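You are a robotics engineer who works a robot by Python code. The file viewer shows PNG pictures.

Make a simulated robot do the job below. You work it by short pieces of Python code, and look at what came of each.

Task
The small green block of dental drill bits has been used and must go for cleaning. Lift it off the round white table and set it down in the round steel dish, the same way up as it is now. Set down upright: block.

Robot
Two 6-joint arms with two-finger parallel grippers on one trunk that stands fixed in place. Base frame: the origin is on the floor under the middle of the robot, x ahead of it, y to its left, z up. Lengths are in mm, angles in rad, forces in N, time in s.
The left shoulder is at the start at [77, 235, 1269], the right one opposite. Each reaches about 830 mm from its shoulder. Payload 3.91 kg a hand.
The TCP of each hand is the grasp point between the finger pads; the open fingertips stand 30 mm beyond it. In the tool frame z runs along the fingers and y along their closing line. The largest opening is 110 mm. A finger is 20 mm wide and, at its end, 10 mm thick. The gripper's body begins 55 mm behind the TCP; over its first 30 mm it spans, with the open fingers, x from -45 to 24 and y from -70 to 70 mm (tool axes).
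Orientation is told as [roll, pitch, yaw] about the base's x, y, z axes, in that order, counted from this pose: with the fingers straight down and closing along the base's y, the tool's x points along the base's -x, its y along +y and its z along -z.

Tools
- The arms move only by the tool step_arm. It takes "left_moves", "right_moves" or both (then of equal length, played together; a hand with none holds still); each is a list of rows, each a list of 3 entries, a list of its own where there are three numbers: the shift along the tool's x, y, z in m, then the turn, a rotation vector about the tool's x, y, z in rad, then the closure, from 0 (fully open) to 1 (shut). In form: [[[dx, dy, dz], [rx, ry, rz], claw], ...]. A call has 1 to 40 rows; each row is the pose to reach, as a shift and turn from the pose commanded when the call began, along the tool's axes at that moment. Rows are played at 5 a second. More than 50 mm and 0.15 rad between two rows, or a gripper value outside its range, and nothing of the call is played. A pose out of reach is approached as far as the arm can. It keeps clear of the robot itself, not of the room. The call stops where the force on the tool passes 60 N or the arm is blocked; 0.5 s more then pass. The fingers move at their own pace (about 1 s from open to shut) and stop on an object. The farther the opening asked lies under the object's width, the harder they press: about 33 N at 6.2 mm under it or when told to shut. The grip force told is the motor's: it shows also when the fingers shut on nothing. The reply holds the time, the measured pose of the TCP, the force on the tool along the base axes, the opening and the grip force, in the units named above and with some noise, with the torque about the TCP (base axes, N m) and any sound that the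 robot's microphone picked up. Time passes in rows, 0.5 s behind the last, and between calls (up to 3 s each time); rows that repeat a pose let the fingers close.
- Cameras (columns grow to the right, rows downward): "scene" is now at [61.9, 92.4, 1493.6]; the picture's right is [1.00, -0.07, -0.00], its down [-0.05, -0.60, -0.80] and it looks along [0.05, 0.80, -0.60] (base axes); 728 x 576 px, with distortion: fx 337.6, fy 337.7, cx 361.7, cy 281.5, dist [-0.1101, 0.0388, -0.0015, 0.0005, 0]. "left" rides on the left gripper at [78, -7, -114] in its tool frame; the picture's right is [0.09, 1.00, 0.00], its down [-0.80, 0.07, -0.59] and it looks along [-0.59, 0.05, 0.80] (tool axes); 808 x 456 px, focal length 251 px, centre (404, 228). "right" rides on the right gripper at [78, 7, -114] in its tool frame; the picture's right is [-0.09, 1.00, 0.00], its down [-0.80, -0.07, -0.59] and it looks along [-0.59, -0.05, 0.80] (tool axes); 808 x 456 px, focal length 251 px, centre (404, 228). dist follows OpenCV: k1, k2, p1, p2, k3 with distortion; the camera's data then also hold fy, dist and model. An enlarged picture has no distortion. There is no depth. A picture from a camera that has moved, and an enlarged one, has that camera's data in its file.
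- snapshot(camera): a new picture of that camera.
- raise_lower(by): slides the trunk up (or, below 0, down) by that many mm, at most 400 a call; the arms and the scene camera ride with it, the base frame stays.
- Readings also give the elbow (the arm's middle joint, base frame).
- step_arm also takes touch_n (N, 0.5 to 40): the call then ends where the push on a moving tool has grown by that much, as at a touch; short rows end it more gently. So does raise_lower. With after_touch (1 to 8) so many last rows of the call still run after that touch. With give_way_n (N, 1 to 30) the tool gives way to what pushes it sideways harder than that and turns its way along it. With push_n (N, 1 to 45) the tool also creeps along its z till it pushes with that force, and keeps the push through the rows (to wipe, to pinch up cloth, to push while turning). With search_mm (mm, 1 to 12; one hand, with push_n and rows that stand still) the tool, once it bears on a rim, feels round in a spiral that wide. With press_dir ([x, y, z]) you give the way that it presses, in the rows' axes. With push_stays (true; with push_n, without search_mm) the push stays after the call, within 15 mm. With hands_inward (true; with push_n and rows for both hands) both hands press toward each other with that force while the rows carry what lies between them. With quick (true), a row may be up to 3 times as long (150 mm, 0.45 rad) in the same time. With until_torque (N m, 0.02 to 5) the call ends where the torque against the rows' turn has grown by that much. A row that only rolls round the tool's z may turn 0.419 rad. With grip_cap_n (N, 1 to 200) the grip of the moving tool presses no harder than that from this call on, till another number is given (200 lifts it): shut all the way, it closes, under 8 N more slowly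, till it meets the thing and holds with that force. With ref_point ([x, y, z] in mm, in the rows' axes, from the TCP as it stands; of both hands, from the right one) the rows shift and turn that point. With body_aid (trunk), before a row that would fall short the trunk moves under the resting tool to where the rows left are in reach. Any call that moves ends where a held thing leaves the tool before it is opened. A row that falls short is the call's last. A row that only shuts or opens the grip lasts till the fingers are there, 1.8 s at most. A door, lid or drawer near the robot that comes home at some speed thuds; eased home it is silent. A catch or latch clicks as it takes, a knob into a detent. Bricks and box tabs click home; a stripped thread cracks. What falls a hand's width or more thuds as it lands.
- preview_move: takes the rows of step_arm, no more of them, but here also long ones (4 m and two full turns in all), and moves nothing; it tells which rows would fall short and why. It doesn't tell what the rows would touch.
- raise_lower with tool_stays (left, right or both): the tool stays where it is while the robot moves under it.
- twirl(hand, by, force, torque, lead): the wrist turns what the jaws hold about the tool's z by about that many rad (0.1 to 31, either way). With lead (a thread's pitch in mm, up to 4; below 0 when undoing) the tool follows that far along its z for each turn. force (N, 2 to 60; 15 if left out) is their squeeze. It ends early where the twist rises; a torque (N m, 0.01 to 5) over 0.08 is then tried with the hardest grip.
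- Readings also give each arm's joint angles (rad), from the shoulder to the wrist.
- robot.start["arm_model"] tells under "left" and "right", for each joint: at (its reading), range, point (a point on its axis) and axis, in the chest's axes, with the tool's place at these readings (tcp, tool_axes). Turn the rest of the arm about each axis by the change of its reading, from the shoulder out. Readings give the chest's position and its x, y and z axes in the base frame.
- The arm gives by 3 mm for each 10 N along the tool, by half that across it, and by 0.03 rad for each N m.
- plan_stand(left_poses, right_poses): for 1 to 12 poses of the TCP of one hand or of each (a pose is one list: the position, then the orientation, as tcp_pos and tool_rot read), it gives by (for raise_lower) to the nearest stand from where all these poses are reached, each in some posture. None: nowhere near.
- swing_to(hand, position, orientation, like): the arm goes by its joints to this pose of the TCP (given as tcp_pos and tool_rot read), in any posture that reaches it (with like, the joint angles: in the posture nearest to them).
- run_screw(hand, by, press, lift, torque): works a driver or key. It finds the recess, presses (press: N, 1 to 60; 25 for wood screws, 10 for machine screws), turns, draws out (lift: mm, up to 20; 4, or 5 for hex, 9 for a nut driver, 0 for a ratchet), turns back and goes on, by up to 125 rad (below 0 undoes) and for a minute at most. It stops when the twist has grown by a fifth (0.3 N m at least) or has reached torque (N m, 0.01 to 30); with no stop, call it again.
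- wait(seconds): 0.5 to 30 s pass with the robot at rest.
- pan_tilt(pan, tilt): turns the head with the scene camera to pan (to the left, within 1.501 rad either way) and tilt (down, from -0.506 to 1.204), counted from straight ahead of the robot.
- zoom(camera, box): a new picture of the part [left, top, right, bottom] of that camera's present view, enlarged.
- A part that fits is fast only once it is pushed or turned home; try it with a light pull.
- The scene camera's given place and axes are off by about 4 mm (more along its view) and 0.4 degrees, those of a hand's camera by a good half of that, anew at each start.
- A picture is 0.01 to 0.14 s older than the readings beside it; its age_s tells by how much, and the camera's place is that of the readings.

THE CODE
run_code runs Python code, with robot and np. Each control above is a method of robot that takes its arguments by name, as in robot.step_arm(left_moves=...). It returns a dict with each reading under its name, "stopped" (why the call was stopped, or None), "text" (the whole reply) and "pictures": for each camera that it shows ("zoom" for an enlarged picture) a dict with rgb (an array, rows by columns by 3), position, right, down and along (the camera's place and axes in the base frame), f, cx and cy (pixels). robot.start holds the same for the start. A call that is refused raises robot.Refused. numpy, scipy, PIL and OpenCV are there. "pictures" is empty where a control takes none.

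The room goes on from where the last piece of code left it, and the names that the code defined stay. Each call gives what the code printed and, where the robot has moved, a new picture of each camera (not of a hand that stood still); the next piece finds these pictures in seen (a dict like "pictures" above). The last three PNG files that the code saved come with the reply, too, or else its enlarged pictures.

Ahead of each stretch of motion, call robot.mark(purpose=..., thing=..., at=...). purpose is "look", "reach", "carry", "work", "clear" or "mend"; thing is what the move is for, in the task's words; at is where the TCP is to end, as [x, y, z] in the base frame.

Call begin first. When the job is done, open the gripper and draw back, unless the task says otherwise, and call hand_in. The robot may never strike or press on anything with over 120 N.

Request:
begin()

```text
The code runs in /workdir/runs/start0.
clock: 0.0
left_tcp_pos: [363.2, 478.1, 1081.6]
left_tool_rot: [-0.001, 0.002, -0.002]
left_force: [-0.1, 0.0, -0.4]
left_moment: [-0.02, -0.01, -0.03]
left_finger_gap: 109.8
left_gripper_force: 0.1
left_joint angles: [-0.164, 1.791, 0.0, 2.051, 1.693, -1.326, 0.442]
left_elbow: [92.4, 578.9, 1342.2]
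right_tcp_pos: [614.0, 89.3, 1006.5]
right_tool_rot: [-0.001, 0.001, -0.001]
right_force: [-0.1, -0.5, -0.2]
right_moment: [0.01, 0.01, 0.0]
right_finger_gap: 109.8
right_gripper_force: 0.0
right_joint angles: [1.162, -0.358, 0.0, 0.763, -0.017, -1.854, 0.548]
right_elbow: [366.8, -62.0, 1137.6]
trunk travel left (down, up): [-763.0, 177.0]
chest position: [4.6, 3.8, 1267.4]
chest axes: [[1.0, -0.0002, -0.0038], [0.0002, 1.0, -0.003], [0.0038, 0.003, 1.0]]
head pan, tilt: [1.499, 0.639]
at 0 s; pictures: scene, right, left
```

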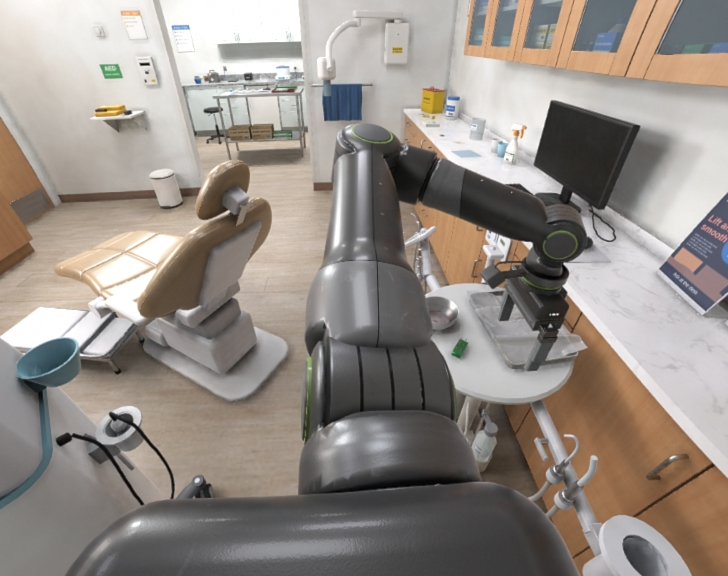

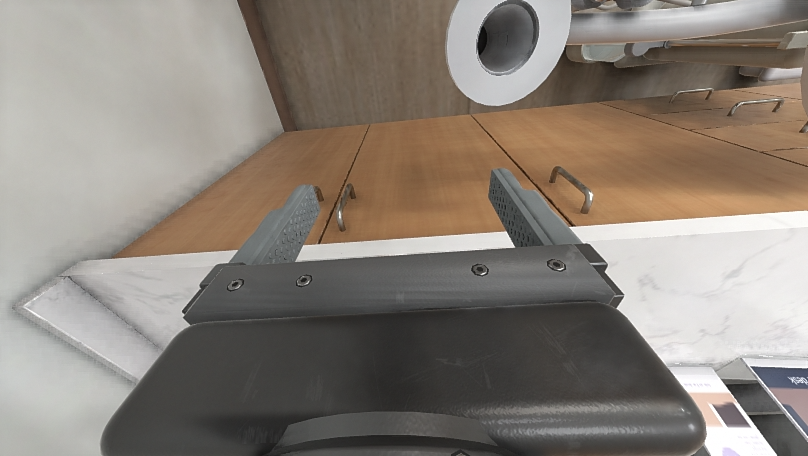

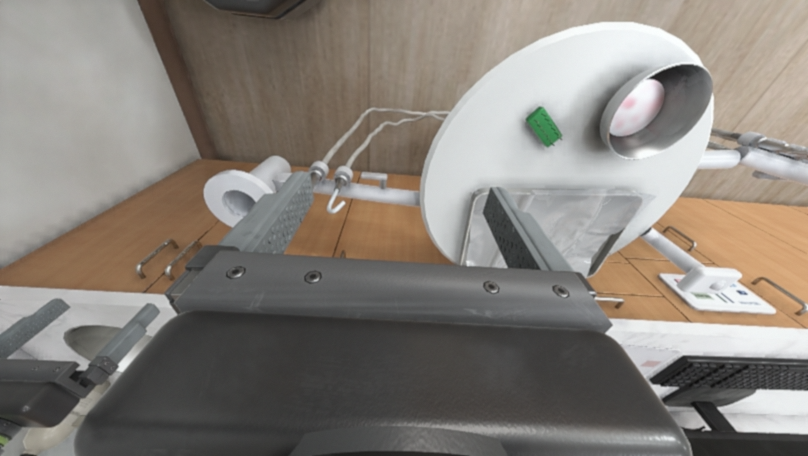

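```python
import cv2
from PIL import Image
P=robot.start['pictures']
for k,v in P.items():
    print(k,{a:b for a,b in v.items() if a!='rgb'})
z1=robot.zoom(camera='scene',box=[410,280,510,380])['pictures']['zoom']
z2=robot.zoom(camera='left',box=[500,85,590,165])['pictures']['zoom']
z3=robot.zoom(camera='left',box=[580,45,730,175])['pictures']['zoom']
for i,z in enumerate([z1,z2,z3]):
    print({a:b for a,b in z.items() if a!='rgb'}, z['rgb'].shape)
    Image.fromarray(z['rgb']).save(f'z{i}.png')
```

```text
scene {'position': array([  61.9,   92.4, 1493.6]), 'right': array([ 0.9975, -0.071 , -0.0035]), 'down': array([-0.0453, -0.5969, -0.801 ]), 'along': array([ 0.0547,  0.7992, -0.5986]), 'f': 337.6, 'cx': 361.7, 'cy': 281.5, 'fy': 337.7, 'dist': array([-0.1101,  0.0388, -0.0015,  0.0005,  0.    ]), 'model': 'radial', 'age_s': 0.022}
right {'position': array([ 536.6,   95.6, 1122.4]), 'right': array([ 8.830e-02,  9.961e-01, -2.000e-04]), 'down': array([ 0.8013, -0.0709,  0.5941]), 'along': array([ 0.5917, -0.0527, -0.8044]), 'f': 250.9, 'cx': 404.0, 'cy': 228.0, 'age_s': 0.022}
left {'position': array([ 287.2,  473. , 1197.1]), 'right': array([-8.740e-02,  9.962e-01, -7.000e-04]), 'down': array([0.8017, 0.0708, 0.5934]), 'along': array([ 0.5912,  0.0513, -0.8049]), 'f': 250.9, 'cx': 404.0, 'cy': 228.0, 'age_s': 0.025}
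{'position': array([  61.9,   92.4, 1493.6]), 'right': array([ 0.9975, -0.071 , -0.0035]), 'down': array([-0.0453, -0.5969, -0.801 ]), 'along': array([ 0.0547,  0.7992, -0.5986]), 'f': 1880.7, 'cx': -196.5, 'cy': 8.4, 'age_s': 0.022} (575, 728, 3)
{'position': array([ 287.2,  473. , 1197.1]), 'right': array([-8.740e-02,  9.962e-01, -7.000e-04]), 'down': array([0.8017, 0.0708, 0.5934]), 'along': array([ 0.5912,  0.0513, -0.8049]), 'f': 1430.1, 'cx': -399.7, 'cy': 815.1, 'age_s': 0.025} (456, 808, 3)
{'position': array([ 287.2,  473. , 1197.1]), 'right': array([-8.740e-02,  9.962e-01, -7.000e-04]), 'down': array([0.8017, 0.0708, 0.5934]), 'along': array([ 0.5912,  0.0513, -0.8049]), 'f': 880.1, 'cx': -476.4, 'cy': 641.9, 'age_s': 0.025} (456, 808, 3)
at 0 s; pictures: z0.png, z1.png, z2.png
```

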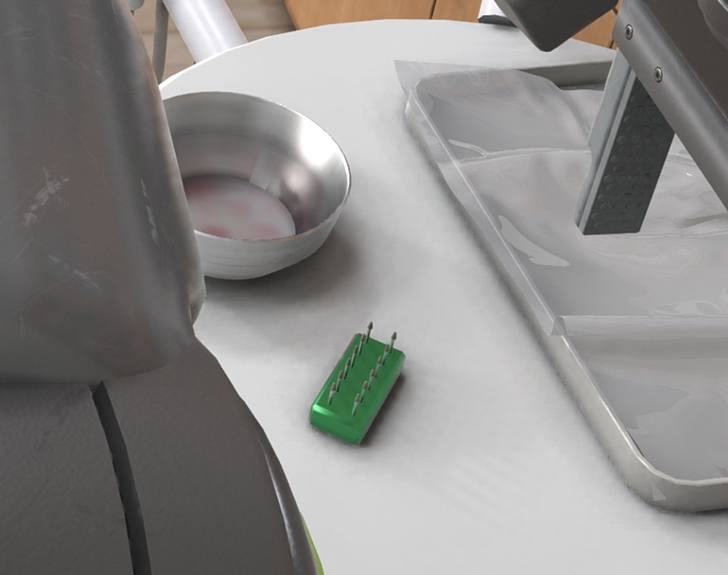

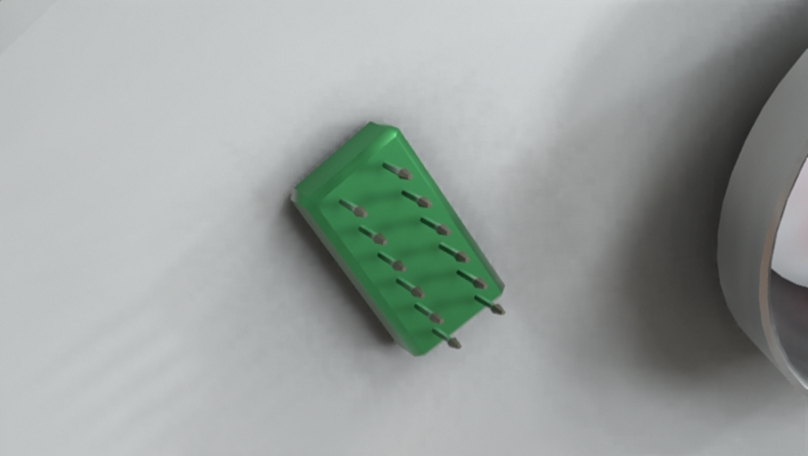

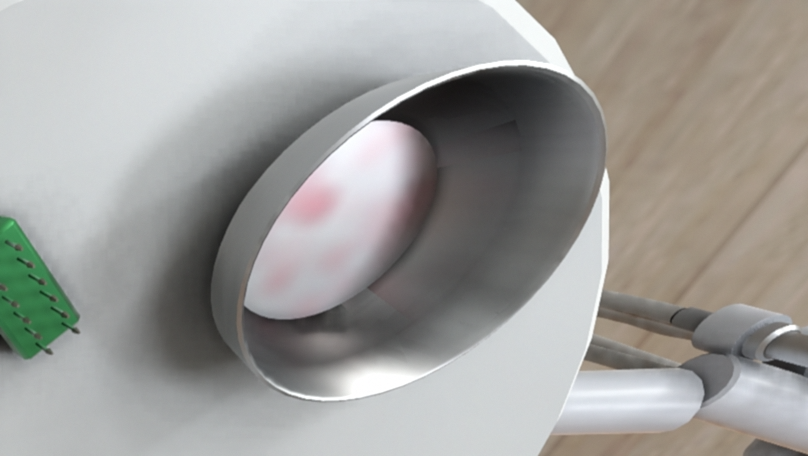

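```python
def ray(c,u,v):
    d=c['along']+c['right']*(u-c['cx'])/c['f']+c['down']*(v-c['cy'])/c.get('fy',c['f'])
    return np.array(c['position'],float),d/np.linalg.norm(d)
def tri(*obs):
    A=np.zeros((3,3));b=np.zeros(3);R=[]
    for c,u,v in obs:
        o,d=ray(c,u,v);M=np.eye(3)-np.outer(d,d);A+=M;b+=M@o;R.append((o,M))
    p=np.linalg.solve(A,b)
    return p,[round(float(np.linalg.norm(M@(p-o))),1) for o,M in R]
def onz(c,u,v,z):
    o,d=ray(c,u,v);return o+d*(z-o[2])/d[2]
def proj(c,p):
    q=np.array(p)-c['position'];w=q@c['along']
    return np.array([c['cx']+c['f']*(q@c['right'])/w,c['cy']+c.get('fy',c['f'])*(q@c['down'])/w])
print(tri((z1,371,324),(z2,500,310)))
print(tri((z1,394,335),(z2,457,345)))
print(tri((z1,388,352),(z2,434,330)))
print(tri((z1,354,414),(z2,341,202)))
print(tri((z1,329,403),(z2,384,164)))
z4=robot.zoom(camera='scene',box=[440,328,480,368])['pictures']['zoom']
z5=robot.zoom(camera='scene',box=[415,285,470,340])['pictures']['zoom']
z6=robot.zoom(camera='scene',box=[400,200,620,420])['pictures']['zoom']
for i,z in enumerate([z4,z5,z6]):
    print({a:b for a,b in z.items() if a in('f','cx','cy')}, z['rgb'].shape)
    Image.fromarray(z['rgb']).save(f'z{i}.png')
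```

```text
(array([382.19405166, 716.89753377, 817.48131765]), [0.5, 0.5])
(array([392.96989695, 712.21493409, 813.71204884]), [0.3, 0.3])
(array([392.48834244, 711.8348949 , 801.81801009]), [0.1, 0.1])
(array([362.05899178, 671.45054026, 805.29527633]), [0.1, 0.1])
(array([352.11628447, 678.5659726 , 805.7486966 ]), [0.0, 0.0])
{'f': 4681.4, 'cx': -1020.5, 'cy': -651.1} (575, 728, 3)
{'f': 3473.2, 'cx': -475.9, 'cy': -36.3} (575, 728, 3)
{'f': 826.0, 'cx': -21.5, 'cy': 210.5} (575, 728, 3)
at 0 s; pictures: z0.png, z1.png, z2.png
```

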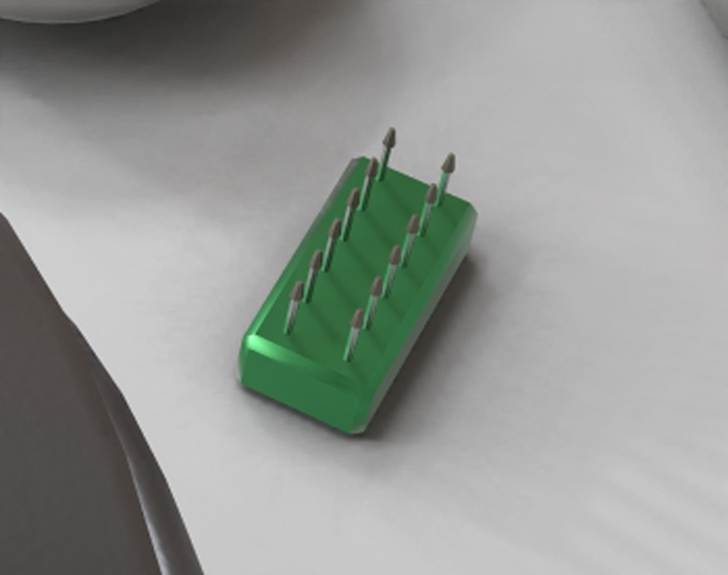

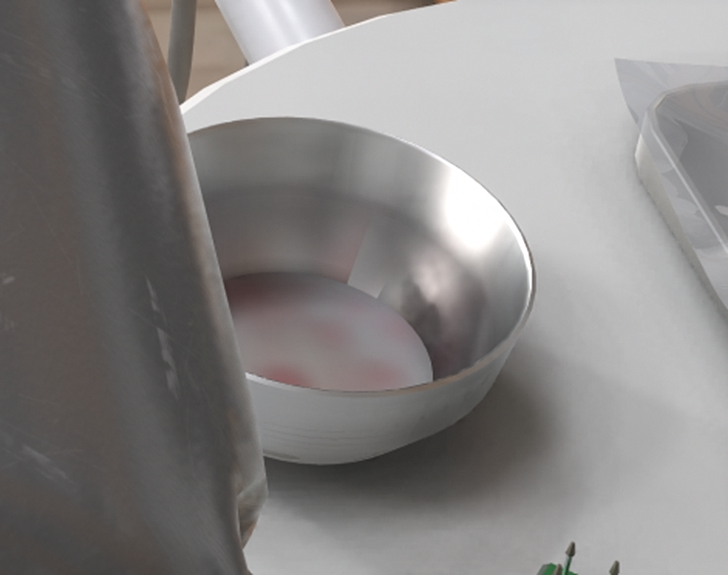

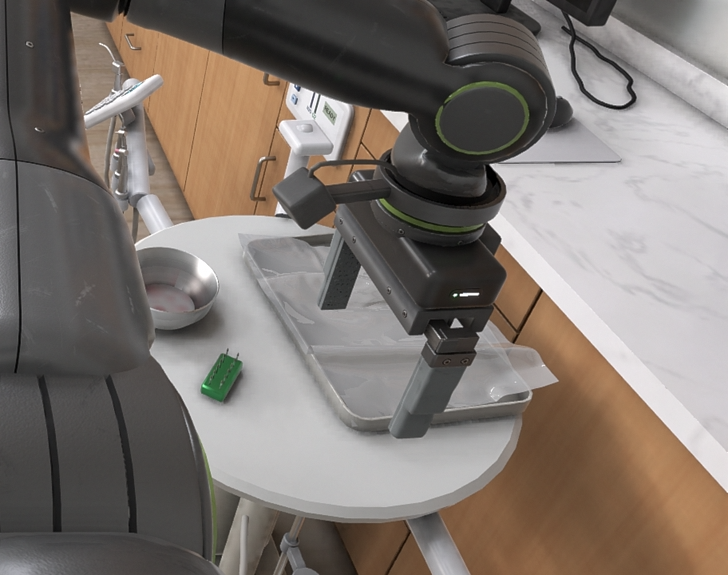

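```python
from scipy.optimize import least_squares
from scipy.spatial.transform import Rotation as Rot
rimS=[(187,134),(230,121),(280,117),(350,126),(420,149),(480,185),(520,232),(535,280),(525,322),(490,358),(440,382),(380,393),(310,391),(248,376)]
rimL=[(520,62),(470,69),(420,89),(370,119),(320,163),(280,214),(252,267),(242,315),(250,362),(280,391),(330,400),(390,388),(450,360),(520,305),(570,246),(598,195),(606,145),(595,100),(565,72)]
def fitc(obs,x0):
    def res(x):
        return [np.linalg.norm(onz(c,u,v,x[2])[:2]-x[:2])-x[3] for c,pts in obs for u,v in pts]
    r=least_squares(res,x0);return r.x,np.std(r.fun)
print(fitc([(z5,rimS),(z3,rimL)],[330,830,830,60]))
flS=[(228,280),(270,272),(320,276),(370,295),(410,325),(430,360)]
flL=[(380,121),(410,125),(432,148),(437,180),(425,220),(395,262),(350,298),(300,318),(265,318)]
print(fitc([(z5,flS),(z3,flL)],[330,830,800,40]))
bS=[(288,333),(309,301),(328,270),(346,239),(364,209),(382,180),(349,360),(369,328),(387,296),(405,265),(424,235),(441,205)]
bL=[(384,165),(402,193),(421,220),(439,246),(458,272),(476,298),(341,203),(360,229),(379,255),(398,280),(416,306),(434,331)]
B=np.array([tri((z4,*a),(z2,*b))[0] for a,b in zip(bS,bL)]);print(B.round(1),B.mean(0))
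for c,b in((z4,bS),(z2,bL)):
    Q=np.array([onz(c,*p,803) for p in b]); d=Q[5]-Q[0]+Q[11]-Q[6]; print(Q.mean(0),d/2,np.degrees(np.arctan2(d[1],d[0])))
print([onz(z2,*p,803).round(1) for p in [(397,128),(504,288),(418,356),(304,205)]])
print(robot.start['arm_model']['left'])
```

```text
(array([336.36216918, 817.63123489, 836.93571988,  59.43052723]), np.float64(0.9498501813198084))
(array([336.75875934, 818.49694514, 792.61876523,  39.06675904]), np.float64(0.6692821778978765))
[[352.6 679.4 804.3]
 [358.6 686.2 805.2]
 [364.7 694.  804.9]
 [370.5 701.4 805.2]
 [376.8 709.8 804.3]
 [383.3 718.4 802.8]
 [362.6 672.4 803.7]
 [368.3 679.4 804.5]
 [374.2 687.  804.5]
 [380.1 694.6 804.5]
 [386.6 702.7 803.7]
 [392.9 711.  802.8]] [372.60085853 694.69670829 804.20283   ]
[373.3237274  695.54468092 803.        ] [30.23923787 37.55410772  0.        ] 51.158362017221116
[372.64956721 695.54769356 803.        ] [30.02064626 38.45017887  0.        ] 52.01844225757291
[array([344.1, 679.8, 803. ]), array([379.7, 725. , 803. ]), array([399.5, 709.7, 803. ]), array([364. , 663.4, 803. ])]
{'at': [-0.16336, 1.79106, 0.0, 2.05041, 1.69332, -1.32628, 0.44122], 'range': [[-1.15192, 2.96706], [-0.40143, 2.56563], [0.0, 0.0], [0.03491, 2.51327], [-2.86234, 2.86234], [-2.00713, 2.00713], [-3.00197, 3.00197]], 'point': [[75.2, 161.2, 1.0], [72.4, 231.2, 1.4], [71.8, 333.6, 24.7], [90.2, 573.3, 75.9], [180.7, 552.5, 56.3], [353.9, 470.9, 9.2], [354.3, 471.2, -45.8]], 'axis': [[0.0009, -0.9682, -0.2503], [0.9873, 0.0407, -0.1538], [0.0, 0.0, 0.0], [-0.159, 0.218, -0.9629], [-0.8785, 0.4138, 0.2388], [-0.4277, -0.9039, -0.0071], [-0.006, -0.005, 1.0]], 'slides': [False, False, False, False, False, False, False], 'tcp': [355.1, 471.9, -180.8], 'tool_axes': [[-1.0, 0.0007, -0.006], [0.0007, 1.0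, 0.005], [0.006, 0.005, -1.0]]}
at 0 s; pictures: none, as the robot has not moved
```

```python
R0=np.diag([-1.,1,-1])
def Rof(rpy): return Rot.from_euler('xyz',rpy).as_matrix()@R0
def rpyof(R): return Rot.from_matrix(R@R0.T).as_euler('xyz')
s=robot.start
print([k for k in s.keys()])
cur_p=np.array(s['left_tcp_pos'],float);cur_R=Rof(s['left_tool_rot'])
def row(p,R,c,p0=None,Rr=None):
    p0=cur_p if p0 is None else p0; Rr=cur_R if Rr is None else Rr
    return [(Rr.T@(np.array(p)-p0)/1000).tolist(),Rot.from_matrix(Rr.T@R).as_rotvec().tolist(),float(c)]
for t in (0,10,15,20,25,30):
    rp=[0,-np.radians(t),np.radians(52)]
    rp2=[0,-np.radians(t),np.radians(62)]
    R=Rof(rp);R2=Rof(rp2)
    g=np.array([372.6,695,794])-30*R[:,2]; d=np.array([336.5,818,796])-30*R2[:,2]
    r=robot.plan_stand(left_poses=[list(g)+rp,list(d)+rp2,list(d+[0,0,70])+rp2])
    print(t,R[:,2].round(2),r['text'])
    print('   ',robot.preview_move(left_moves=[row(g+[0,0,80],R,.5),row(g,R,.5),row(g+[0,0,70],R,.5),row(d+[0,0,70],R2,.5),row(d,R2,.5)])['text'])
```

```text
['stopped', 'text', 'clock', 'left_tcp_pos', 'left_tool_rot', 'left_force', 'left_moment', 'left_finger_gap', 'left_gripper_force', 'left_joint angles', 'left_elbow', 'right_tcp_pos', 'right_tool_rot', 'right_force', 'right_moment', 'right_finger_gap', 'right_gripper_force', 'right_joint angles', 'right_elbow', 'trunk travel left (down, up)', 'chest position', 'chest axes', 'head pan, tilt', 'pictures', 'arm_model']
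0 [ 0.  0. -1.] by: None
    left hand would fall short: row 4, 5 (row 4: the arm is stretched; short by 22.0 mm and 0.035 rad; the last pose is in reach with the trunk moved by -150.0 mm; with body_aid the robot looks for a place from which the rows are in reach)
10 [ 0.11  0.14 -0.98] by: -200.0
    left hand would fall short: row 5 (row 5: the arm is stretched; short by 11.0 mm and 0.0 rad; the last pose is in reach with the trunk moved by -50.0 mm; with body_aid the robot looks for a place from which the rows are in reach)
15 [ 0.16  0.2  -0.97] by: -200.0
    every row is in reach
20 [ 0.21  0.27 -0.94] by: -100.0
    left hand would fall short: row 1 (row 1: the arm can't take that pose from this posture; short by 256.0 mm and 0.908 rad; another posture of the arm reaches the last pose; with body_aid the robot looks for a place from which the rows are in reach)
25 [ 0.26  0.33 -0.91] by: -100.0
    left hand would fall short: row 1 (row 1: the arm can't take that pose from this posture; short by 264.0 mm and 0.96 rad; another posture of the arm reaches the last pose; with body_aid the robot looks for a place from which the rows are in reach)
30 [ 0.31  0.39 -0.87] by: -100.0
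    left hand would fall short: row 1 (row 1: the arm can't take that pose from this posture; short by 264.0 mm and 0.995 rad; another posture of the arm reaches the last pose; with body_aid the robot looks for a place from which the rows are in reach)
at 0 s; pictures: scene
```

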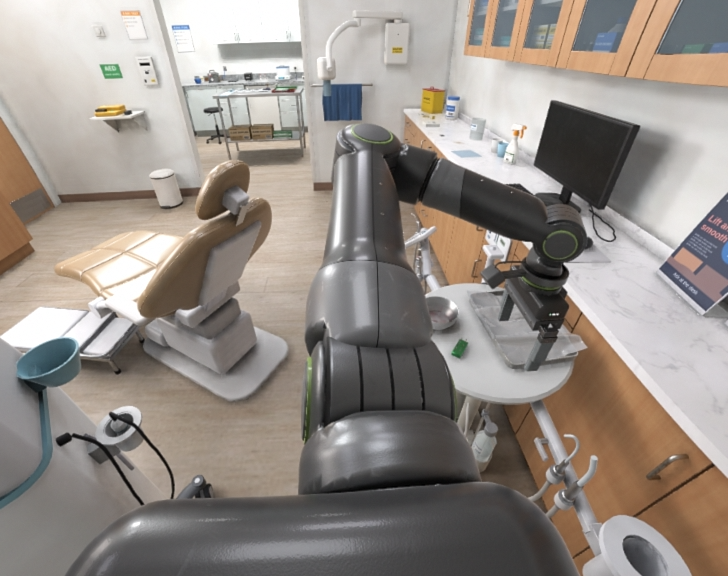

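```python
M=s['arm_model']['left'];q0=np.array(M['at']);CH=np.array(s['chest position']);CA=np.array(s['chest axes']).T
def fk(q,dz=0):
    R=np.eye(3);t=np.zeros(3);pts=[]
    for i in range(7):
        a=np.array(M['axis'][i]);p=np.array(M['point'][i]);pts.append(CH+[0,0,dz]+CA@(R@p+t))
        Ri=Rot.from_rotvec(a*(q[i]-q0[i])).as_matrix()
        t=R@(p-Ri@p)+t;R=R@Ri
    return CH+[0,0,dz]+CA@(R@np.array(M['tcp'])+t),CA@R@np.array(M['tool_axes']).T,pts
idx=[0,1,3,4,5,6];rg=np.array(M['range'])[idx]
def ik(p,R,qs,dz=0):
    def res(x):
        q=np.zeros(7);q[idx]=x;pp,RR,_=fk(q,dz)
        return np.r_[pp-p,200*Rot.from_matrix(RR@R.T).as_rotvec()]
    r=least_squares(res,np.clip(np.array(qs)[idx],rg[:,0]+1e-6,rg[:,1]-1e-6),bounds=(rg[:,0],rg[:,1]));q=np.zeros(7);q[idx]=r.x
    return q,np.linalg.norm(r.fun)
def slerp(Ra,Rb,f): return Ra@Rot.from_rotvec(f*Rot.from_matrix(Ra.T@Rb).as_rotvec()).as_matrix()
print(fk(q0)[0])
for dz in (0,-100):
  for t in (15,20):
    R=Rof([0,-np.radians(t),np.radians(52)]);R2=Rof([0,-np.radians(t),np.radians(62)])
    g=np.array([372.6,695,794])-30*R[:,2]; d=np.array([336.5,818,796])-30*R2[:,2]
    W=[(cur_p,cur_R),(g-80*R[:,2],R),(g,R),(g+[0,0,70],R),(d+[0,0,70],R2),(d,R2)]
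    q=q0.copy();print('dz',dz,'tilt',t)
    for j,((pa,Ra),(pb,Rb)) in enumerate(zip(W,W[1:])):
        for i,f in enumerate(np.linspace(0,1,13)[1:]):
            q,e=ik(pa+(pb-pa)*f,slerp(Ra,Rb,f),q,dz)
            if i==11 or (j==0 and i%3==2): print('  ',j,q.round(2),round(e,1),fk(q,dz)[2][3].round())
```

```text
[ 359.10734  475.08658 1083.83492]
dz 0 tilt 15
   0 [-0.35  1.78  0.    1.93  1.6  -1.13  0.54] 0.0 [  88.  578. 1337.]
   0 [-0.35  1.6   0.    1.81  1.42 -1.15  0.66] 0.0 [  66.  585. 1275.]
   0 [-0.3   1.42  0.    1.66  1.25 -1.16  0.74] 0.0 [  53.  581. 1215.]
   0 [-0.23  1.26  0.    1.46  1.1  -1.13  0.81] 0.0 [  53.  568. 1163.]
   1 [-0.06  1.03  0.    1.18  0.94 -1.1   0.6 ] 0.0 [  83.  536. 1088.]
   2 [-0.14  1.21  0.    1.35  1.08 -1.16  0.72] 0.0 [  69.  563. 1144.]
   3 [ 0.07  1.21  0.    0.76  1.17 -1.11  0.36] 0.0 [ 116.  562. 1145.]
   4 [ 0.26  1.06  0.    0.42  1.07 -0.98  0.16] 0.0 [ 164.  538. 1110.]
dz 0 tilt 20
   0 [-0.43  1.87  0.    1.95  1.63 -1.01  0.56] 1.5 [  98.  572. 1362.]
   0 [-0.43  1.66  0.    1.86  1.39 -1.04  0.73] 0.0 [  68.  584. 1297.]
   0 [-0.38  1.45  0.    1.73  1.18 -1.06  0.84] 0.0 [  45.  582. 1228.]
   0 [-0.31  1.27  0.    1.56  1.   -1.04  0.93] 0.0 [  38.  569. 1169.]
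   1 [-0.12  1.03  0.    1.26  0.86 -1.02  0.69] 0.0 [  68.  535. 1087.]
   2 [-0.21  1.22  0.    1.43  1.   -1.07  0.81] 0.0 [  55.  564. 1148.]
   3 [-0.04  1.22  0.    0.89  1.15 -1.01  0.49] 0.0 [  92.  564. 1148.]
   4 [ 0.11  1.07  0.    0.64  1.06 -0.91  0.32] 0.0 [ 128.  541. 1103.]
dz -100 tilt 15
   0 [-0.1   1.87  0.    1.87  1.79 -1.43  0.5 ] 22.9 [ 100.  570. 1269.]
   0 [-0.29  1.87  0.    1.76  1.72 -1.23  0.61] 26.4 [  99.  571. 1265.]
   0 [-0.49  1.87  0.    1.66  1.69 -0.98  0.74] 17.8 [  98.  572. 1262.]
   0 [-0.51  1.73  0.    1.58  1.52 -0.9   0.91] 0.0 [  73.  582. 1219.]
   1 [-0.18  1.3   0.    1.4   1.15 -1.16  0.75] 0.0 [  65.  572. 1073.]
   2 [-0.3   1.55  0.    1.49  1.39 -1.1   0.82] 0.0 [  66.  585. 1159.]
   3 [-0.07  1.43  0.    0.95  1.38 -1.2   0.48] 0.0 [  90.  582. 1118.]
   4 [ 0.02  1.27  0.    0.84  1.22 -1.15  0.41] 0.0 [ 105.  569. 1065.]
dz -100 tilt 20
   0 [-0.09  1.87  0.    1.89  1.77 -1.42  0.52] 25.8 [ 100.  570. 1269.]
   0 [-0.3   1.87  0.    1.81  1.67 -1.21  0.67] 32.0 [  99.  571. 1265.]
   0 [-0.5   1.87  0.    1.73  1.57 -0.95  0.85] 25.8 [  97.  572. 1261.]
   0 [-0.71  1.87  0.    1.66  1.46 -0.67  1.11] 5.4 [  95.  573. 1258.]
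   1 [-0.25  1.32  0.    1.48  1.08 -1.07  0.86] 0.0 [  54.  573. 1080.]
   2 [-0.41  1.61  0.    1.56  1.33 -0.95  0.94] 0.0 [  62.  585. 1182.]
   3 [-0.21  1.48  0.    1.07  1.4  -1.06  0.59] 0.0 [  72.  584. 1135.]
   4 [-0.09  1.29  0.    0.96  1.21 -1.04  0.53] 0.0 [  83.  572. 1071.]
at 0 s; pictures: none, as the robot has not moved
```

```python
T=np.radians(20);Y=np.radians(51.7)
Rg=Rof([0,-T,Y]);g=np.array([372.6,695,796])-30*Rg[:,2]
pre=g-75*Rg[:,2]
def ease(n):
    u=np.linspace(0,1,n+1)[1:];return u*u*(3-2*u)
rows=[row(cur_p+(pre-cur_p)*f,Rof([0,-T*f**2,Y*f]),0.53*f) for f in ease(15)]
pv=robot.preview_move(left_moves=rows)['text'];print(pv)
if 'every row' in pv:
    robot.mark(purpose='reach',thing='green block of dental drill bits',at=pre.tolist())
    r=robot.step_arm(left_moves=rows);print(r['text'],pre)
    cur_p,cur_R=pre,Rg
    c=r['pictures'].get('left') or robot.snapshot(camera='left')['pictures']['left']
    u,v=proj(c,[372.6,695,803]);print(u,v)
    z7=robot.zoom(camera='left',box=[int(u-80),int(v-55),int(u+80),int(v+55)])['pictures']['zoom']
```

```text
every row is in reach
clock: 4.0
left_tcp_pos: [345.6, 666.1, 897.3]
left_tool_rot: [-0.001, -0.346, 0.901]
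left_force: [-0.3, 0.5, 0.1]
left_moment: [-0.03, 0.03, -0.01]
left_finger_gap: 51.9
left_gripper_force: 0.0
left_joint angles: [-0.351, 1.299, 0.0, 1.578, 1.011, -1.007, 0.951]
left_elbow: [33.8, 569.9, 1179.5]
right_tcp_pos: [613.7, 88.9, 1006.6]
right_tool_rot: [-0.001, 0.001, -0.001]
right_force: [0.7, 0.7, -0.8]
right_moment: [0.02, 0.0, -0.02]
right_finger_gap: 109.8
right_gripper_force: 0.0
right_joint angles: [1.161, -0.358, 0.0, 0.763, -0.017, -1.855, 0.546]
right_elbow: [368.5, -63.8, 1136.1]
left joints allow a turn about the tool's z of: [3.84, -1.92]
trunk travel left (down, up): [-763.0, 177.0]
chest position: [4.1, 4.1, 1267.4]
chest axes: [[1.0, 0.0, -0.0034], [0.0, 1.0, -0.0033], [0.0034, 0.0033, 1.0]]
head pan, tilt: [1.499, 0.639] [350.34242411 666.81702069 894.66772518]
401.1613905232689 153.24929306838624
at 4 s; pictures: scene, left, 024_zoom.png
```

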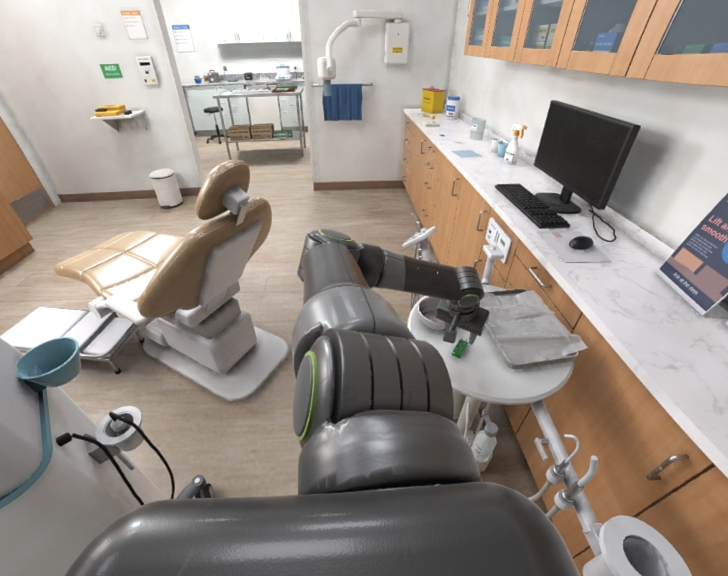

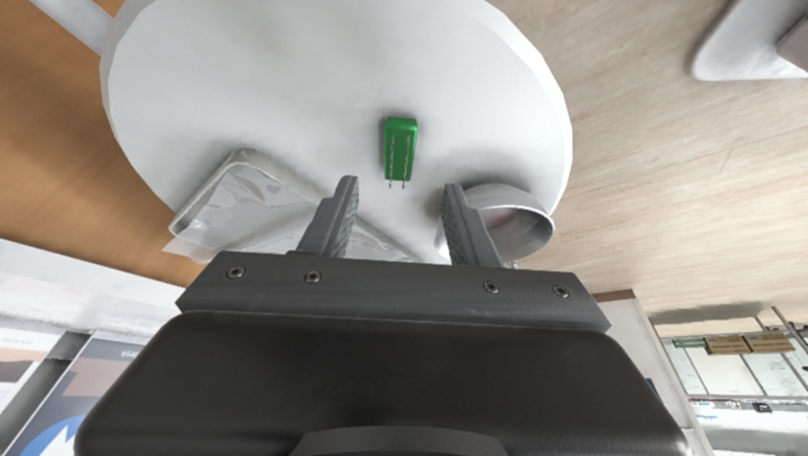

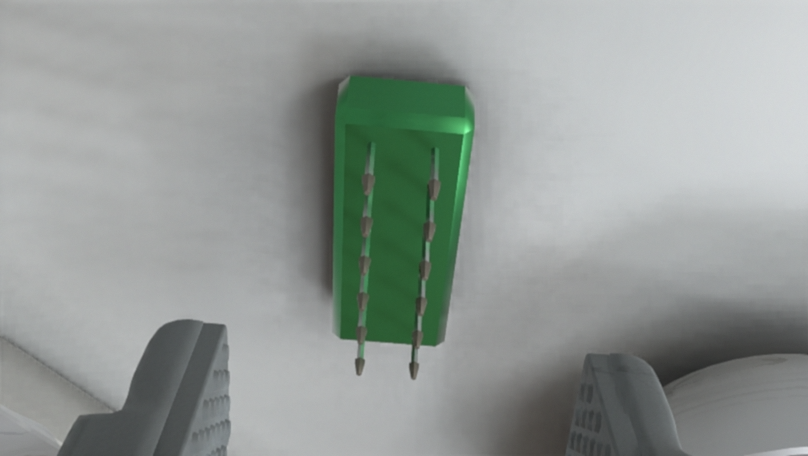

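```python
print(tri((z7,435,148),(z2,384,165)),tri((z7,435,148),(z2,384,165),(z4,288,333)))
print(tri((z7,372,143),(z2,341,203)),tri((z7,372,143),(z2,341,203),(z4,349,360)))
h7=[(434,187),(430,230),(425,269),(422,305),(418,340),(414,370),(368,184),(366,226),(365,265),(363,301),(361,334),(360,367)]
h2=[(404,173),(423,202),(442,229),(460,256),(478,282),(497,308),(360,211),(379,238),(398,265),(417,291),(436,317),(454,343)]
h4=[(297,291),(316,260),(335,229),(354,197),(372,168),(390,137),(358,319),(377,287),(395,255),(413,224),(432,193),(449,163)]
H=[tri((z7,*a),(z2,*b)) for a,b in zip(h7,h2)];H3=[tri((z7,*a),(z2,*b),(z4,*c_)) for a,b,c_ in zip(h7,h2,h4)]
for a,b in zip(H,H3):print(a[0].round(1),a[1],b[0].round(1),b[1])
Q=np.array([h[0] for h in H]);d=Q[5]-Q[0]+Q[11]-Q[6];print(Q.mean(0),np.degrees(np.arctan2(d[1],d[0])))
print('bottom corners',tri((z7,465,86),(z2,372,122)),tri((z7,351,75),(z2,296,187)))
rr=robot.zoom(camera='left',box=[425,170,565,275]);z8=rr['pictures']['zoom'];print(rr['text'])
z9=robot.zoom(camera='scene',box=[405,285,495,365])['pictures']['zoom']
print({a:b for a,b in z8.items() if a!='rgb'},{a:b for a,b in z7.items() if a!='rgb'})
```

```text
(array([350.26608508, 672.61705755, 817.7973041 ]), [0.2, 0.2]) (array([352.6843533 , 678.01912073, 807.24736365]), [1.8, 0.6, 1.3])
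(array([360.14974371, 666.56188069, 815.95570703]), [0.3, 0.3]) (array([362.34634944, 670.67581943, 807.22405015]), [1.8, 0.5, 1.4])
[349.4 671.4 830.7] [0.3, 0.3] [351.6 676.3 821.3] [1.9, 0.5, 1.5]
[355.4 679.2 830. ] [0.4, 0.4] [357.5 683.7 821.6] [2.0, 0.4, 1.6]
[360.9 686.1 830.6] [0.3, 0.3] [362.8 690.1 823.1] [2.0, 0.3, 1.8]
[366.7 693.7 830.1] [0.4, 0.4] [368.2 696.7 824.3] [1.8, 0.1, 1.7]
[372.1 700.3 831.2] [0.5, 0.5] [373.6 703.1 825.6] [2.0, 0.1, 2.1]
[378.1 708.2 830.4] [0.2, 0.2] [379.2 710.3 826.2] [1.6, 0.3, 1.9]
[358.6 664.5 830.8] [0.4, 0.4] [361.1 668.9 821.5] [2.2, 0.5, 1.8]
[364.3 671.7 830.8] [0.4, 0.4] [366.5 675.6 822.7] [2.1, 0.4, 1.8]
[370.2 679.4 830.1] [0.5, 0.5] [372.1 682.7 823.3] [2.0, 0.2, 1.9]
[375.9 686.6 830.1] [0.4, 0.4] [377.6 689.5 824.2] [2.0, 0.2, 2.0]
[381.9 694.3 829.6] [0.2, 0.2] [383.3 696.6 824.7] [1.7, 0.4, 1.9]
[387.8 701.8 829.7] [0.3, 0.3] [389.  703.8 825.3] [1.9, 0.3, 2.2]
[368.45301362 686.41822976 830.33524481] 52.02964074347142
bottom corners (array([342.50598617, 670.41556548, 808.2881291 ]), [0.1, 0.1]) (array([359.12734428, 657.92439337, 807.1947367 ]), [0.2, 0.2])
4.34 times; it has an f, cx and cy of its own
{'position': array([283.6, 575.6, 981.3]), 'right': array([-0.8323,  0.5536, -0.0306]), 'down': array([0.2854, 0.4749, 0.8325]), 'along': array([ 0.4754,  0.6842, -0.5532]), 'f': 1089.6, 'cx': 8.8, 'cy': 251.9, 'age_s': 0.017} {'position': array([283.6, 575.6, 981.3]), 'right': array([-0.8323,  0.5536, -0.0306]), 'down': array([0.2854, 0.4749, 0.8325]), 'along': array([ 0.4754,  0.6842, -0.5532]), 'f': 1040.1, 'cx': 416.4, 'cy': 538.9, 'age_s': 0.017}
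at 4 s; pictures: 026_zoom.png, 027_zoom.png
```

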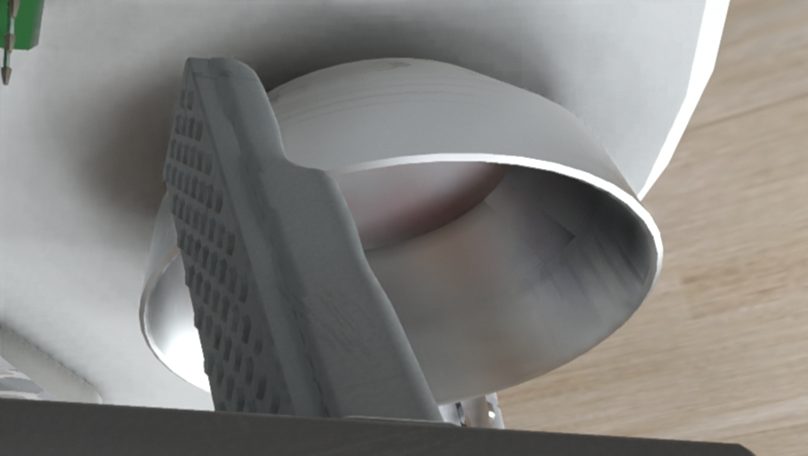

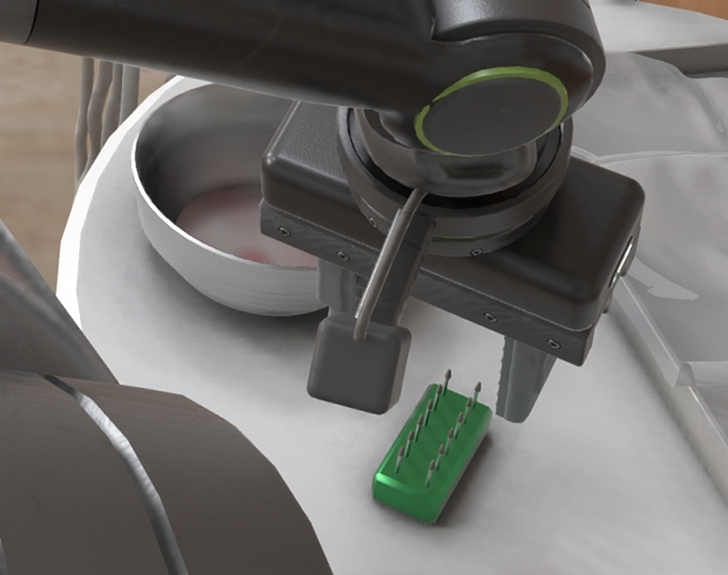

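```python
rim8=[(345,169),(400,161),(460,157),(520,161),(580,176),(630,201),(655,233),(659,265),(640,305),(590,348),(520,383),(142,310),(152,345),(185,379),(160,268)]
rim9=[(134,152),(142,125),(165,100),(200,86),(141,185),(165,218),(205,246),(255,264),(310,269)]
fl8=[(505,170),(485,197),(445,223),(400,243),(367,250)]
fl9=[(175,222),(187,202),(215,188),(255,184)]
def adj(c,e,e2=None):
    A=np.array([c['right'],c['down'],c['along']]).T
    e=np.array(e)+(0 if e2 is None else np.array(e2))
    B=A@Rot.from_rotvec(e[3:]).as_matrix()
    return dict(position=c['position']+A@e[:3],right=B[:,0],down=B[:,1],along=B[:,2],f=c['f'],cx=c['cx'],cy=c['cy'])
def res(x):
    es,eh,e1=x[:6],x[6:12],x[12:18];bx,by,zh,yaw,pl,pw,zt=x[18:25];dx,dy,zr,rr_,zf,rf=x[25:31]
    o=list(es/[3,3,5,.006,.006,.006])+list(eh/[2,2,3,.004,.004,.004])+list(e1/[1,1,1,.003,.003,.003])
    a=np.array([np.cos(yaw),np.sin(yaw),0]);b=np.array([-a[1],a[0],0])
    pts=[np.array([bx,by,0])+a*pl*(i-2.5)+b*pw*sg/2 for sg in(1,-1) for i in range(6)]
    for c,h,z in((adj(z4,es),h4,zh),(adj(z2,eh,e1),h2,zh),(adj(z7,eh),h7,zh),(adj(z4,es),bS,zt),(adj(z2,eh,e1),bL,zt)):
        for p,uv in zip(pts,h):o+=list((proj(c,p+[0,0,z])-uv)/1.2)
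    for c,pp,z,r_ in((adj(z5,es),rimS,zr,rr_),(adj(z9,es),rim9,zr,rr_),(adj(z3,eh,e1),rimL,zr,rr_),(adj(z8,eh),rim8,zr,rr_),(adj(z5,es),flS,zf,rf),(adj(z9,es),fl9,zf,rf),(adj(z3,eh,e1),flL,zf,rf),(adj(z8,eh),fl8,zf,rf)):
        for u,v in pp:o.append((np.linalg.norm(onz(c,u,v,z)[:2]-[dx,dy])-r_)/0.7)
    return np.array(o)
x0=np.r_[np.zeros(18),369,687,829,.9,9.5,11.5,817,333,808,845,58,805,38]
f=least_squares(res,x0,x_scale='jac');sd=np.sqrt(np.diag(np.linalg.inv(f.jac.T@f.jac)))
np.set_printoptions(suppress=True,linewidth=150)
print(f.x[:18].round(3));print(f.x[18:].round(3));print(sd[18:].round(2),np.std(f.fun))
X=f.x;c7=adj(z7,X[6:12]);c4=adj(z4,X[:6]);c2=adj(z2,X[6:12],X[12:18])
print(tri((c7,465,86),(c2,372,122),(c4,243,387)),tri((c7,351,75),(c2,296,187),(c4,352,434)))
print([onz(c7,*p,X[24]).round(1) for p in[(345,125),(463,134),(436,346),(341,339)]])
```

```text
[ 3.097  0.87   2.023  0.004 -0.002 -0.001  0.672  0.599 -0.186  0.003 -0.     0.005 -0.41   0.17  -0.189  0.001 -0.001  0.002]
[370.427 690.927 824.994   0.902   9.534  11.875 813.841 336.516 814.73  843.677  58.79  801.52   37.959]
[1.48 2.05 2.55 0.   0.06 0.09 2.58 1.56 2.44 2.52 0.32 2.71 0.36] 0.6986689601631606
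(array([344.37732808, 676.28302306, 799.00153105]), [0.3, 0.6, 0.3]) (array([360.56905279, 661.5494966 , 801.29941007]), [0.3, 0.6, 0.3])
[array([362. , 662.6, 813.8]), array([344.9, 675.9, 813.8]), array([378.8, 719.2, 813.8]), array([395.8, 705.8, 813.8])]
at 4 s; pictures: none, as the robot has not moved
```

```python
cur_p=np.array(r['left_tcp_pos'],float);cur_R=Rof(r['left_tool_rot'])
g=np.array([370.4,691,805.5])-30*Rg[:,2]
mid=g-14*Rg[:,2]
rows=[row(cur_p+(mid-cur_p)*f,slerp(cur_R,Rg,f),0.53) for f in ease(5)]
robot.mark(purpose='reach',thing='green block of dental drill bits',at=g.tolist())
r=robot.step_arm(left_moves=rows);print(r['text'][:330],mid)
c=r['pictures'].get('left') or robot.snapshot(camera='left')['pictures']['left']
u,v=proj(c,[370.4,691,814])
z10=robot.zoom(camera='left',box=[int(u-90),int(v-60),int(u+90),int(v+60)])['pictures']['zoom']
z11=robot.zoom(camera='scene',box=[432,322,488,372])['pictures']['zoom']
```

```text
clock: 5.4
left_tcp_pos: [364.2, 679.7, 846.2]
left_tool_rot: [0.003, -0.353, 0.909]
left_force: [0.4, -0.3, 0.5]
left_moment: [0.0, -0.01, 0.03]
left_finger_gap: 51.9
left_gripper_force: 0.0
left_joint angles: [-0.194, 1.105, 0.0, 1.391, 0.885, -1.044, 0.796]
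left_elbow: [50.4, 546.7, 1112.9]
right_tcp_pos: [613.7, 88.8, 1006.5 [361.07301582 679.18998962 846.84647531]
at 5 s; pictures: scene, left, 030_zoom.png, 031_zoom.png
```

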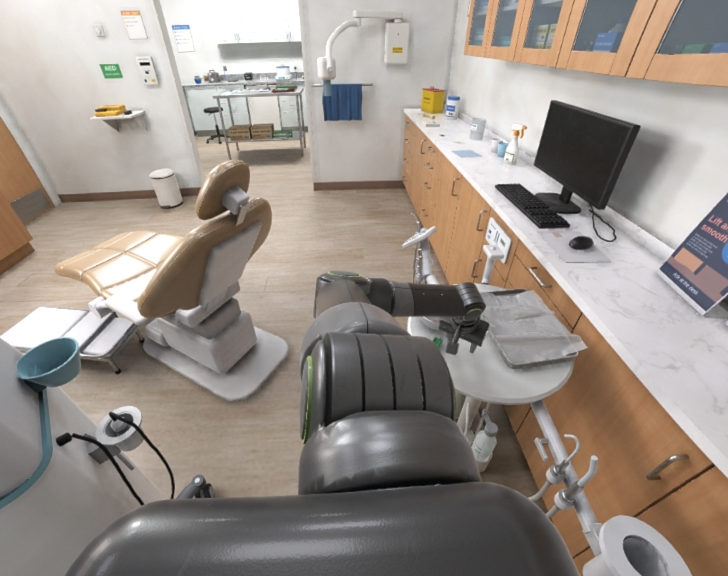

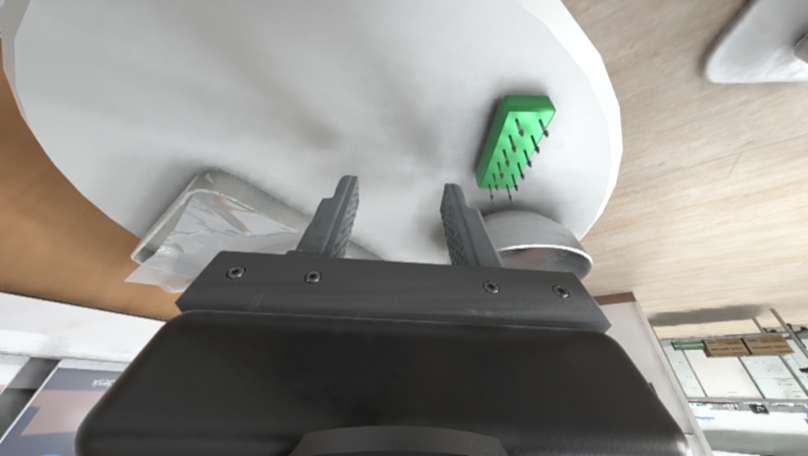

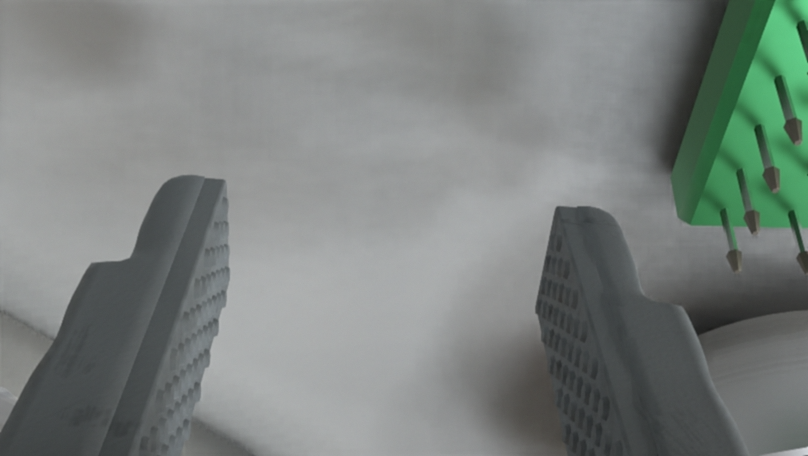

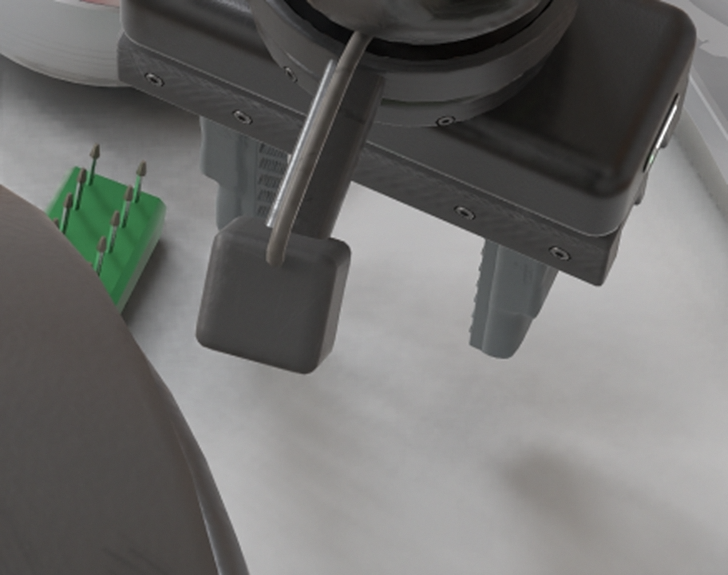

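```python
print(r['text'])
rr=robot.zoom(camera='left',box=[440,85,590,210]);z12=rr['pictures']['zoom']
z13=robot.zoom(camera='left',box=[440,190,610,290])['pictures']['zoom']
z14=robot.zoom(camera='scene',box=[400,285,490,365])['pictures']['zoom']
print({a:b for a,b in z12.items() if a!='rgb'})
```

```text
clock: 5.4
left_tcp_pos: [364.2, 679.7, 846.2]
left_tool_rot: [0.003, -0.353, 0.909]
left_force: [0.4, -0.3, 0.5]
left_moment: [0.0, -0.01, 0.03]
left_finger_gap: 51.9
left_gripper_force: 0.0
left_joint angles: [-0.194, 1.105, 0.0, 1.391, 0.885, -1.044, 0.796]
left_elbow: [50.4, 546.7, 1112.9]
right_tcp_pos: [613.7, 88.8, 1006.5]
right_tool_rot: [-0.001, 0.001, -0.001]
right_force: [0.5, -0.1, -0.4]
right_moment: [0.02, -0.02, 0.01]
right_finger_gap: 109.8
right_gripper_force: 0.0
right_joint angles: [1.161, -0.358, 0.0, 0.764, -0.017, -1.857, 0.546]
right_elbow: [363.8, -63.8, 1135.4]
left joints allow a turn about the tool's z of: [3.665, -2.094]
trunk travel left (down, up): [-763.0, 177.0]
chest position: [4.3, 4.1, 1267.4]
chest axes: [[1.0, 0.0, -0.0036], [0.0, 1.0, -0.0032], [0.0036, 0.0032, 1.0]]
head pan, tilt: [1.499, 0.639]
{'position': array([300. , 586.9, 928.2]), 'right': array([-0.8364,  0.5473, -0.0283]), 'down': array([0.283 , 0.4755, 0.8329]), 'along': array([ 0.4693,  0.6888, -0.5526]), 'f': 915.3, 'cx': -0.9, 'cy': 521.7, 'age_s': 0.042}
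at 5 s; pictures: 033_zoom.png, 034_zoom.png, 035_zoom.png
```

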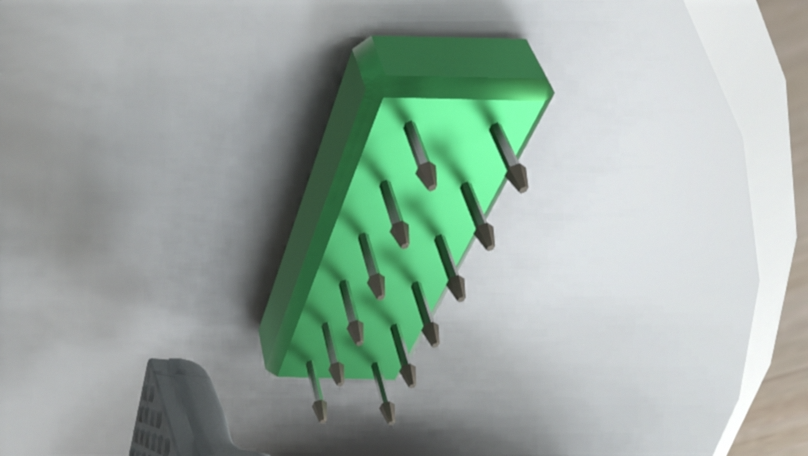

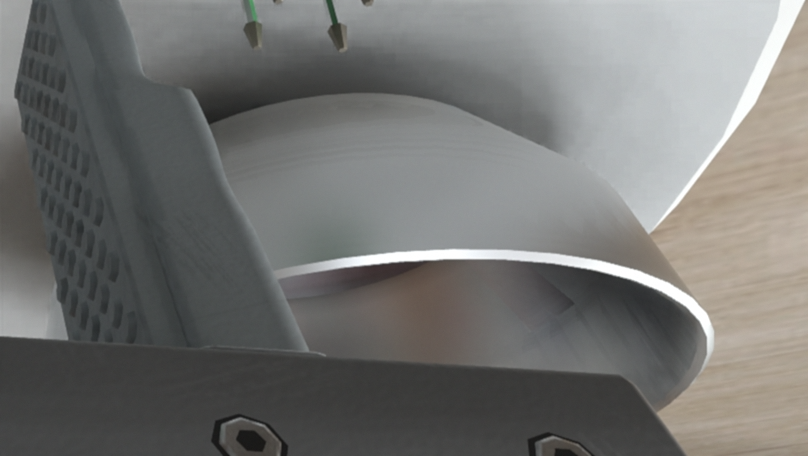

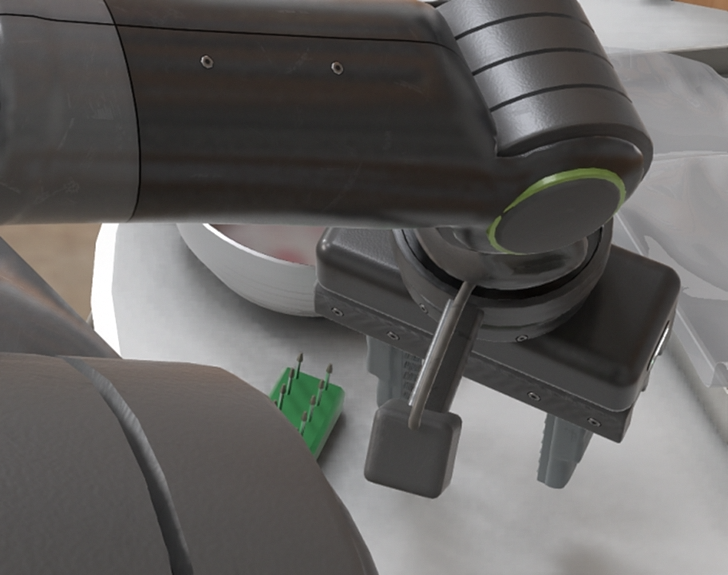

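```python
h12=[(518,178),(485,236),(456,288),(431,334),(408,376),(388,413),(427,176),(401,234),(377,285),(355,332),(337,374),(320,411)]
b12=[(494,127),(465,186),(440,238),(417,285),(395,326),(376,365),(409,125),(385,184),(363,236),(344,283),(326,325),(309,363)]
rim13=[(280,274),(340,263),(400,257),(470,255),(540,258),(610,269),(665,288),(698,312),(710,340),(698,372),(670,402)]
def res2(x):
    o=list(res(x[:31]));es,eh=x[:6],x[6:12];e3=x[31:37];bx,by,yaw=x[37:40];zh,_,pl,pw,zt=x[20:25];dx,dy,zr,rr_=x[25:29]
    o+=list(e3/[.6,.6,.6,.002,.002,.002])
    a=np.array([np.cos(yaw),np.sin(yaw),0]);b=np.array([-a[1],a[0],0])
    pts=[np.array([bx,by,0])+a*pl*(i-2.5)+b*pw*sg/2 for sg in(1,-1) for i in range(6)]
    c=adj(z12,eh,e3)
    for h,z in((h12,zh),(b12,zt)):
        for p,uv in zip(pts,h):o+=list((proj(c,p+[0,0,z])-uv)/1.5)
    c=adj(z11,es)
    for i,uv in((5,(96,152)),(11,(142,169))):o+=list((proj(c,pts[i]+[0,0,zh])-uv)/2)
    c=adj(z13,eh,e3)
    for u,v in rim13:o.append((np.linalg.norm(onz(c,u,v,zr)[:2]-[dx,dy])-rr_)/0.8)
    return np.array(o)
f2=least_squares(res2,np.r_[X,np.zeros(6),320,720,.9],x_scale='jac');sd=np.sqrt(np.diag(np.linalg.inv(f2.jac.T@f2.jac)))
X2=f2.x;print(X2[:18].round(3));print(X2[18:31].round(2));print(sd[18:31].round(2));print(X2[31:].round(3),sd[37:].round(2),np.degrees(X2[39]),np.std(f2.fun),f2.fun[-15:].round(1))
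c=adj(z12,X2[6:12],X2[31:37])
print([onz(c,*p,X2[24]).round(1) for p in[(384,98),(540,101),(278,376)]])
for z in(798,800,802,804):print(z,[onz(c,*p,z).round(1) for p in[(372,36),(526,40)]])
```

```text
[ 2.892  0.613 -0.13   0.004 -0.003 -0.001  1.322  0.737  0.481  0.006 -0.001  0.005 -0.534  0.646 -0.412 -0.001  0.     0.002]
[371.13 692.46 822.91   0.9    9.57  11.95 811.63 336.84 816.54 841.95  59.05 799.55  38.14]
[1.45 1.91 2.41 0.   0.05 0.08 2.44 1.54 2.28 2.4  0.3  2.56 0.35]
[  0.139   1.802  -0.14   -0.004  -0.      0.001 304.445 705.571   0.981] [1.36 1.91 0.  ] 56.19657185388034 0.6780075771649094 [-0.1  0.2  0.2  0.5  0.4  0.5  0.2 -0.1 -0.1  0.   0.1  0.2  0.3 -0.1  0.2]
[array([297.9, 676.4, 811.6]), array([280.3, 688.2, 811.6]), array([328.7, 722.2, 811.6])]
798 [array([296.7, 675.9, 798. ]), array([278.5, 688.3, 798. ])]
800 [array([296.8, 674.6, 800. ]), array([278.8, 686.8, 800. ])]
802 [array([296.8, 673.2, 802. ]), array([279.1, 685.3, 802. ])]
804 [array([296.8, 671.9, 804. ]), array([279.4, 683.8, 804. ])]
at 5 s; pictures: none, as the robot has not moved
```

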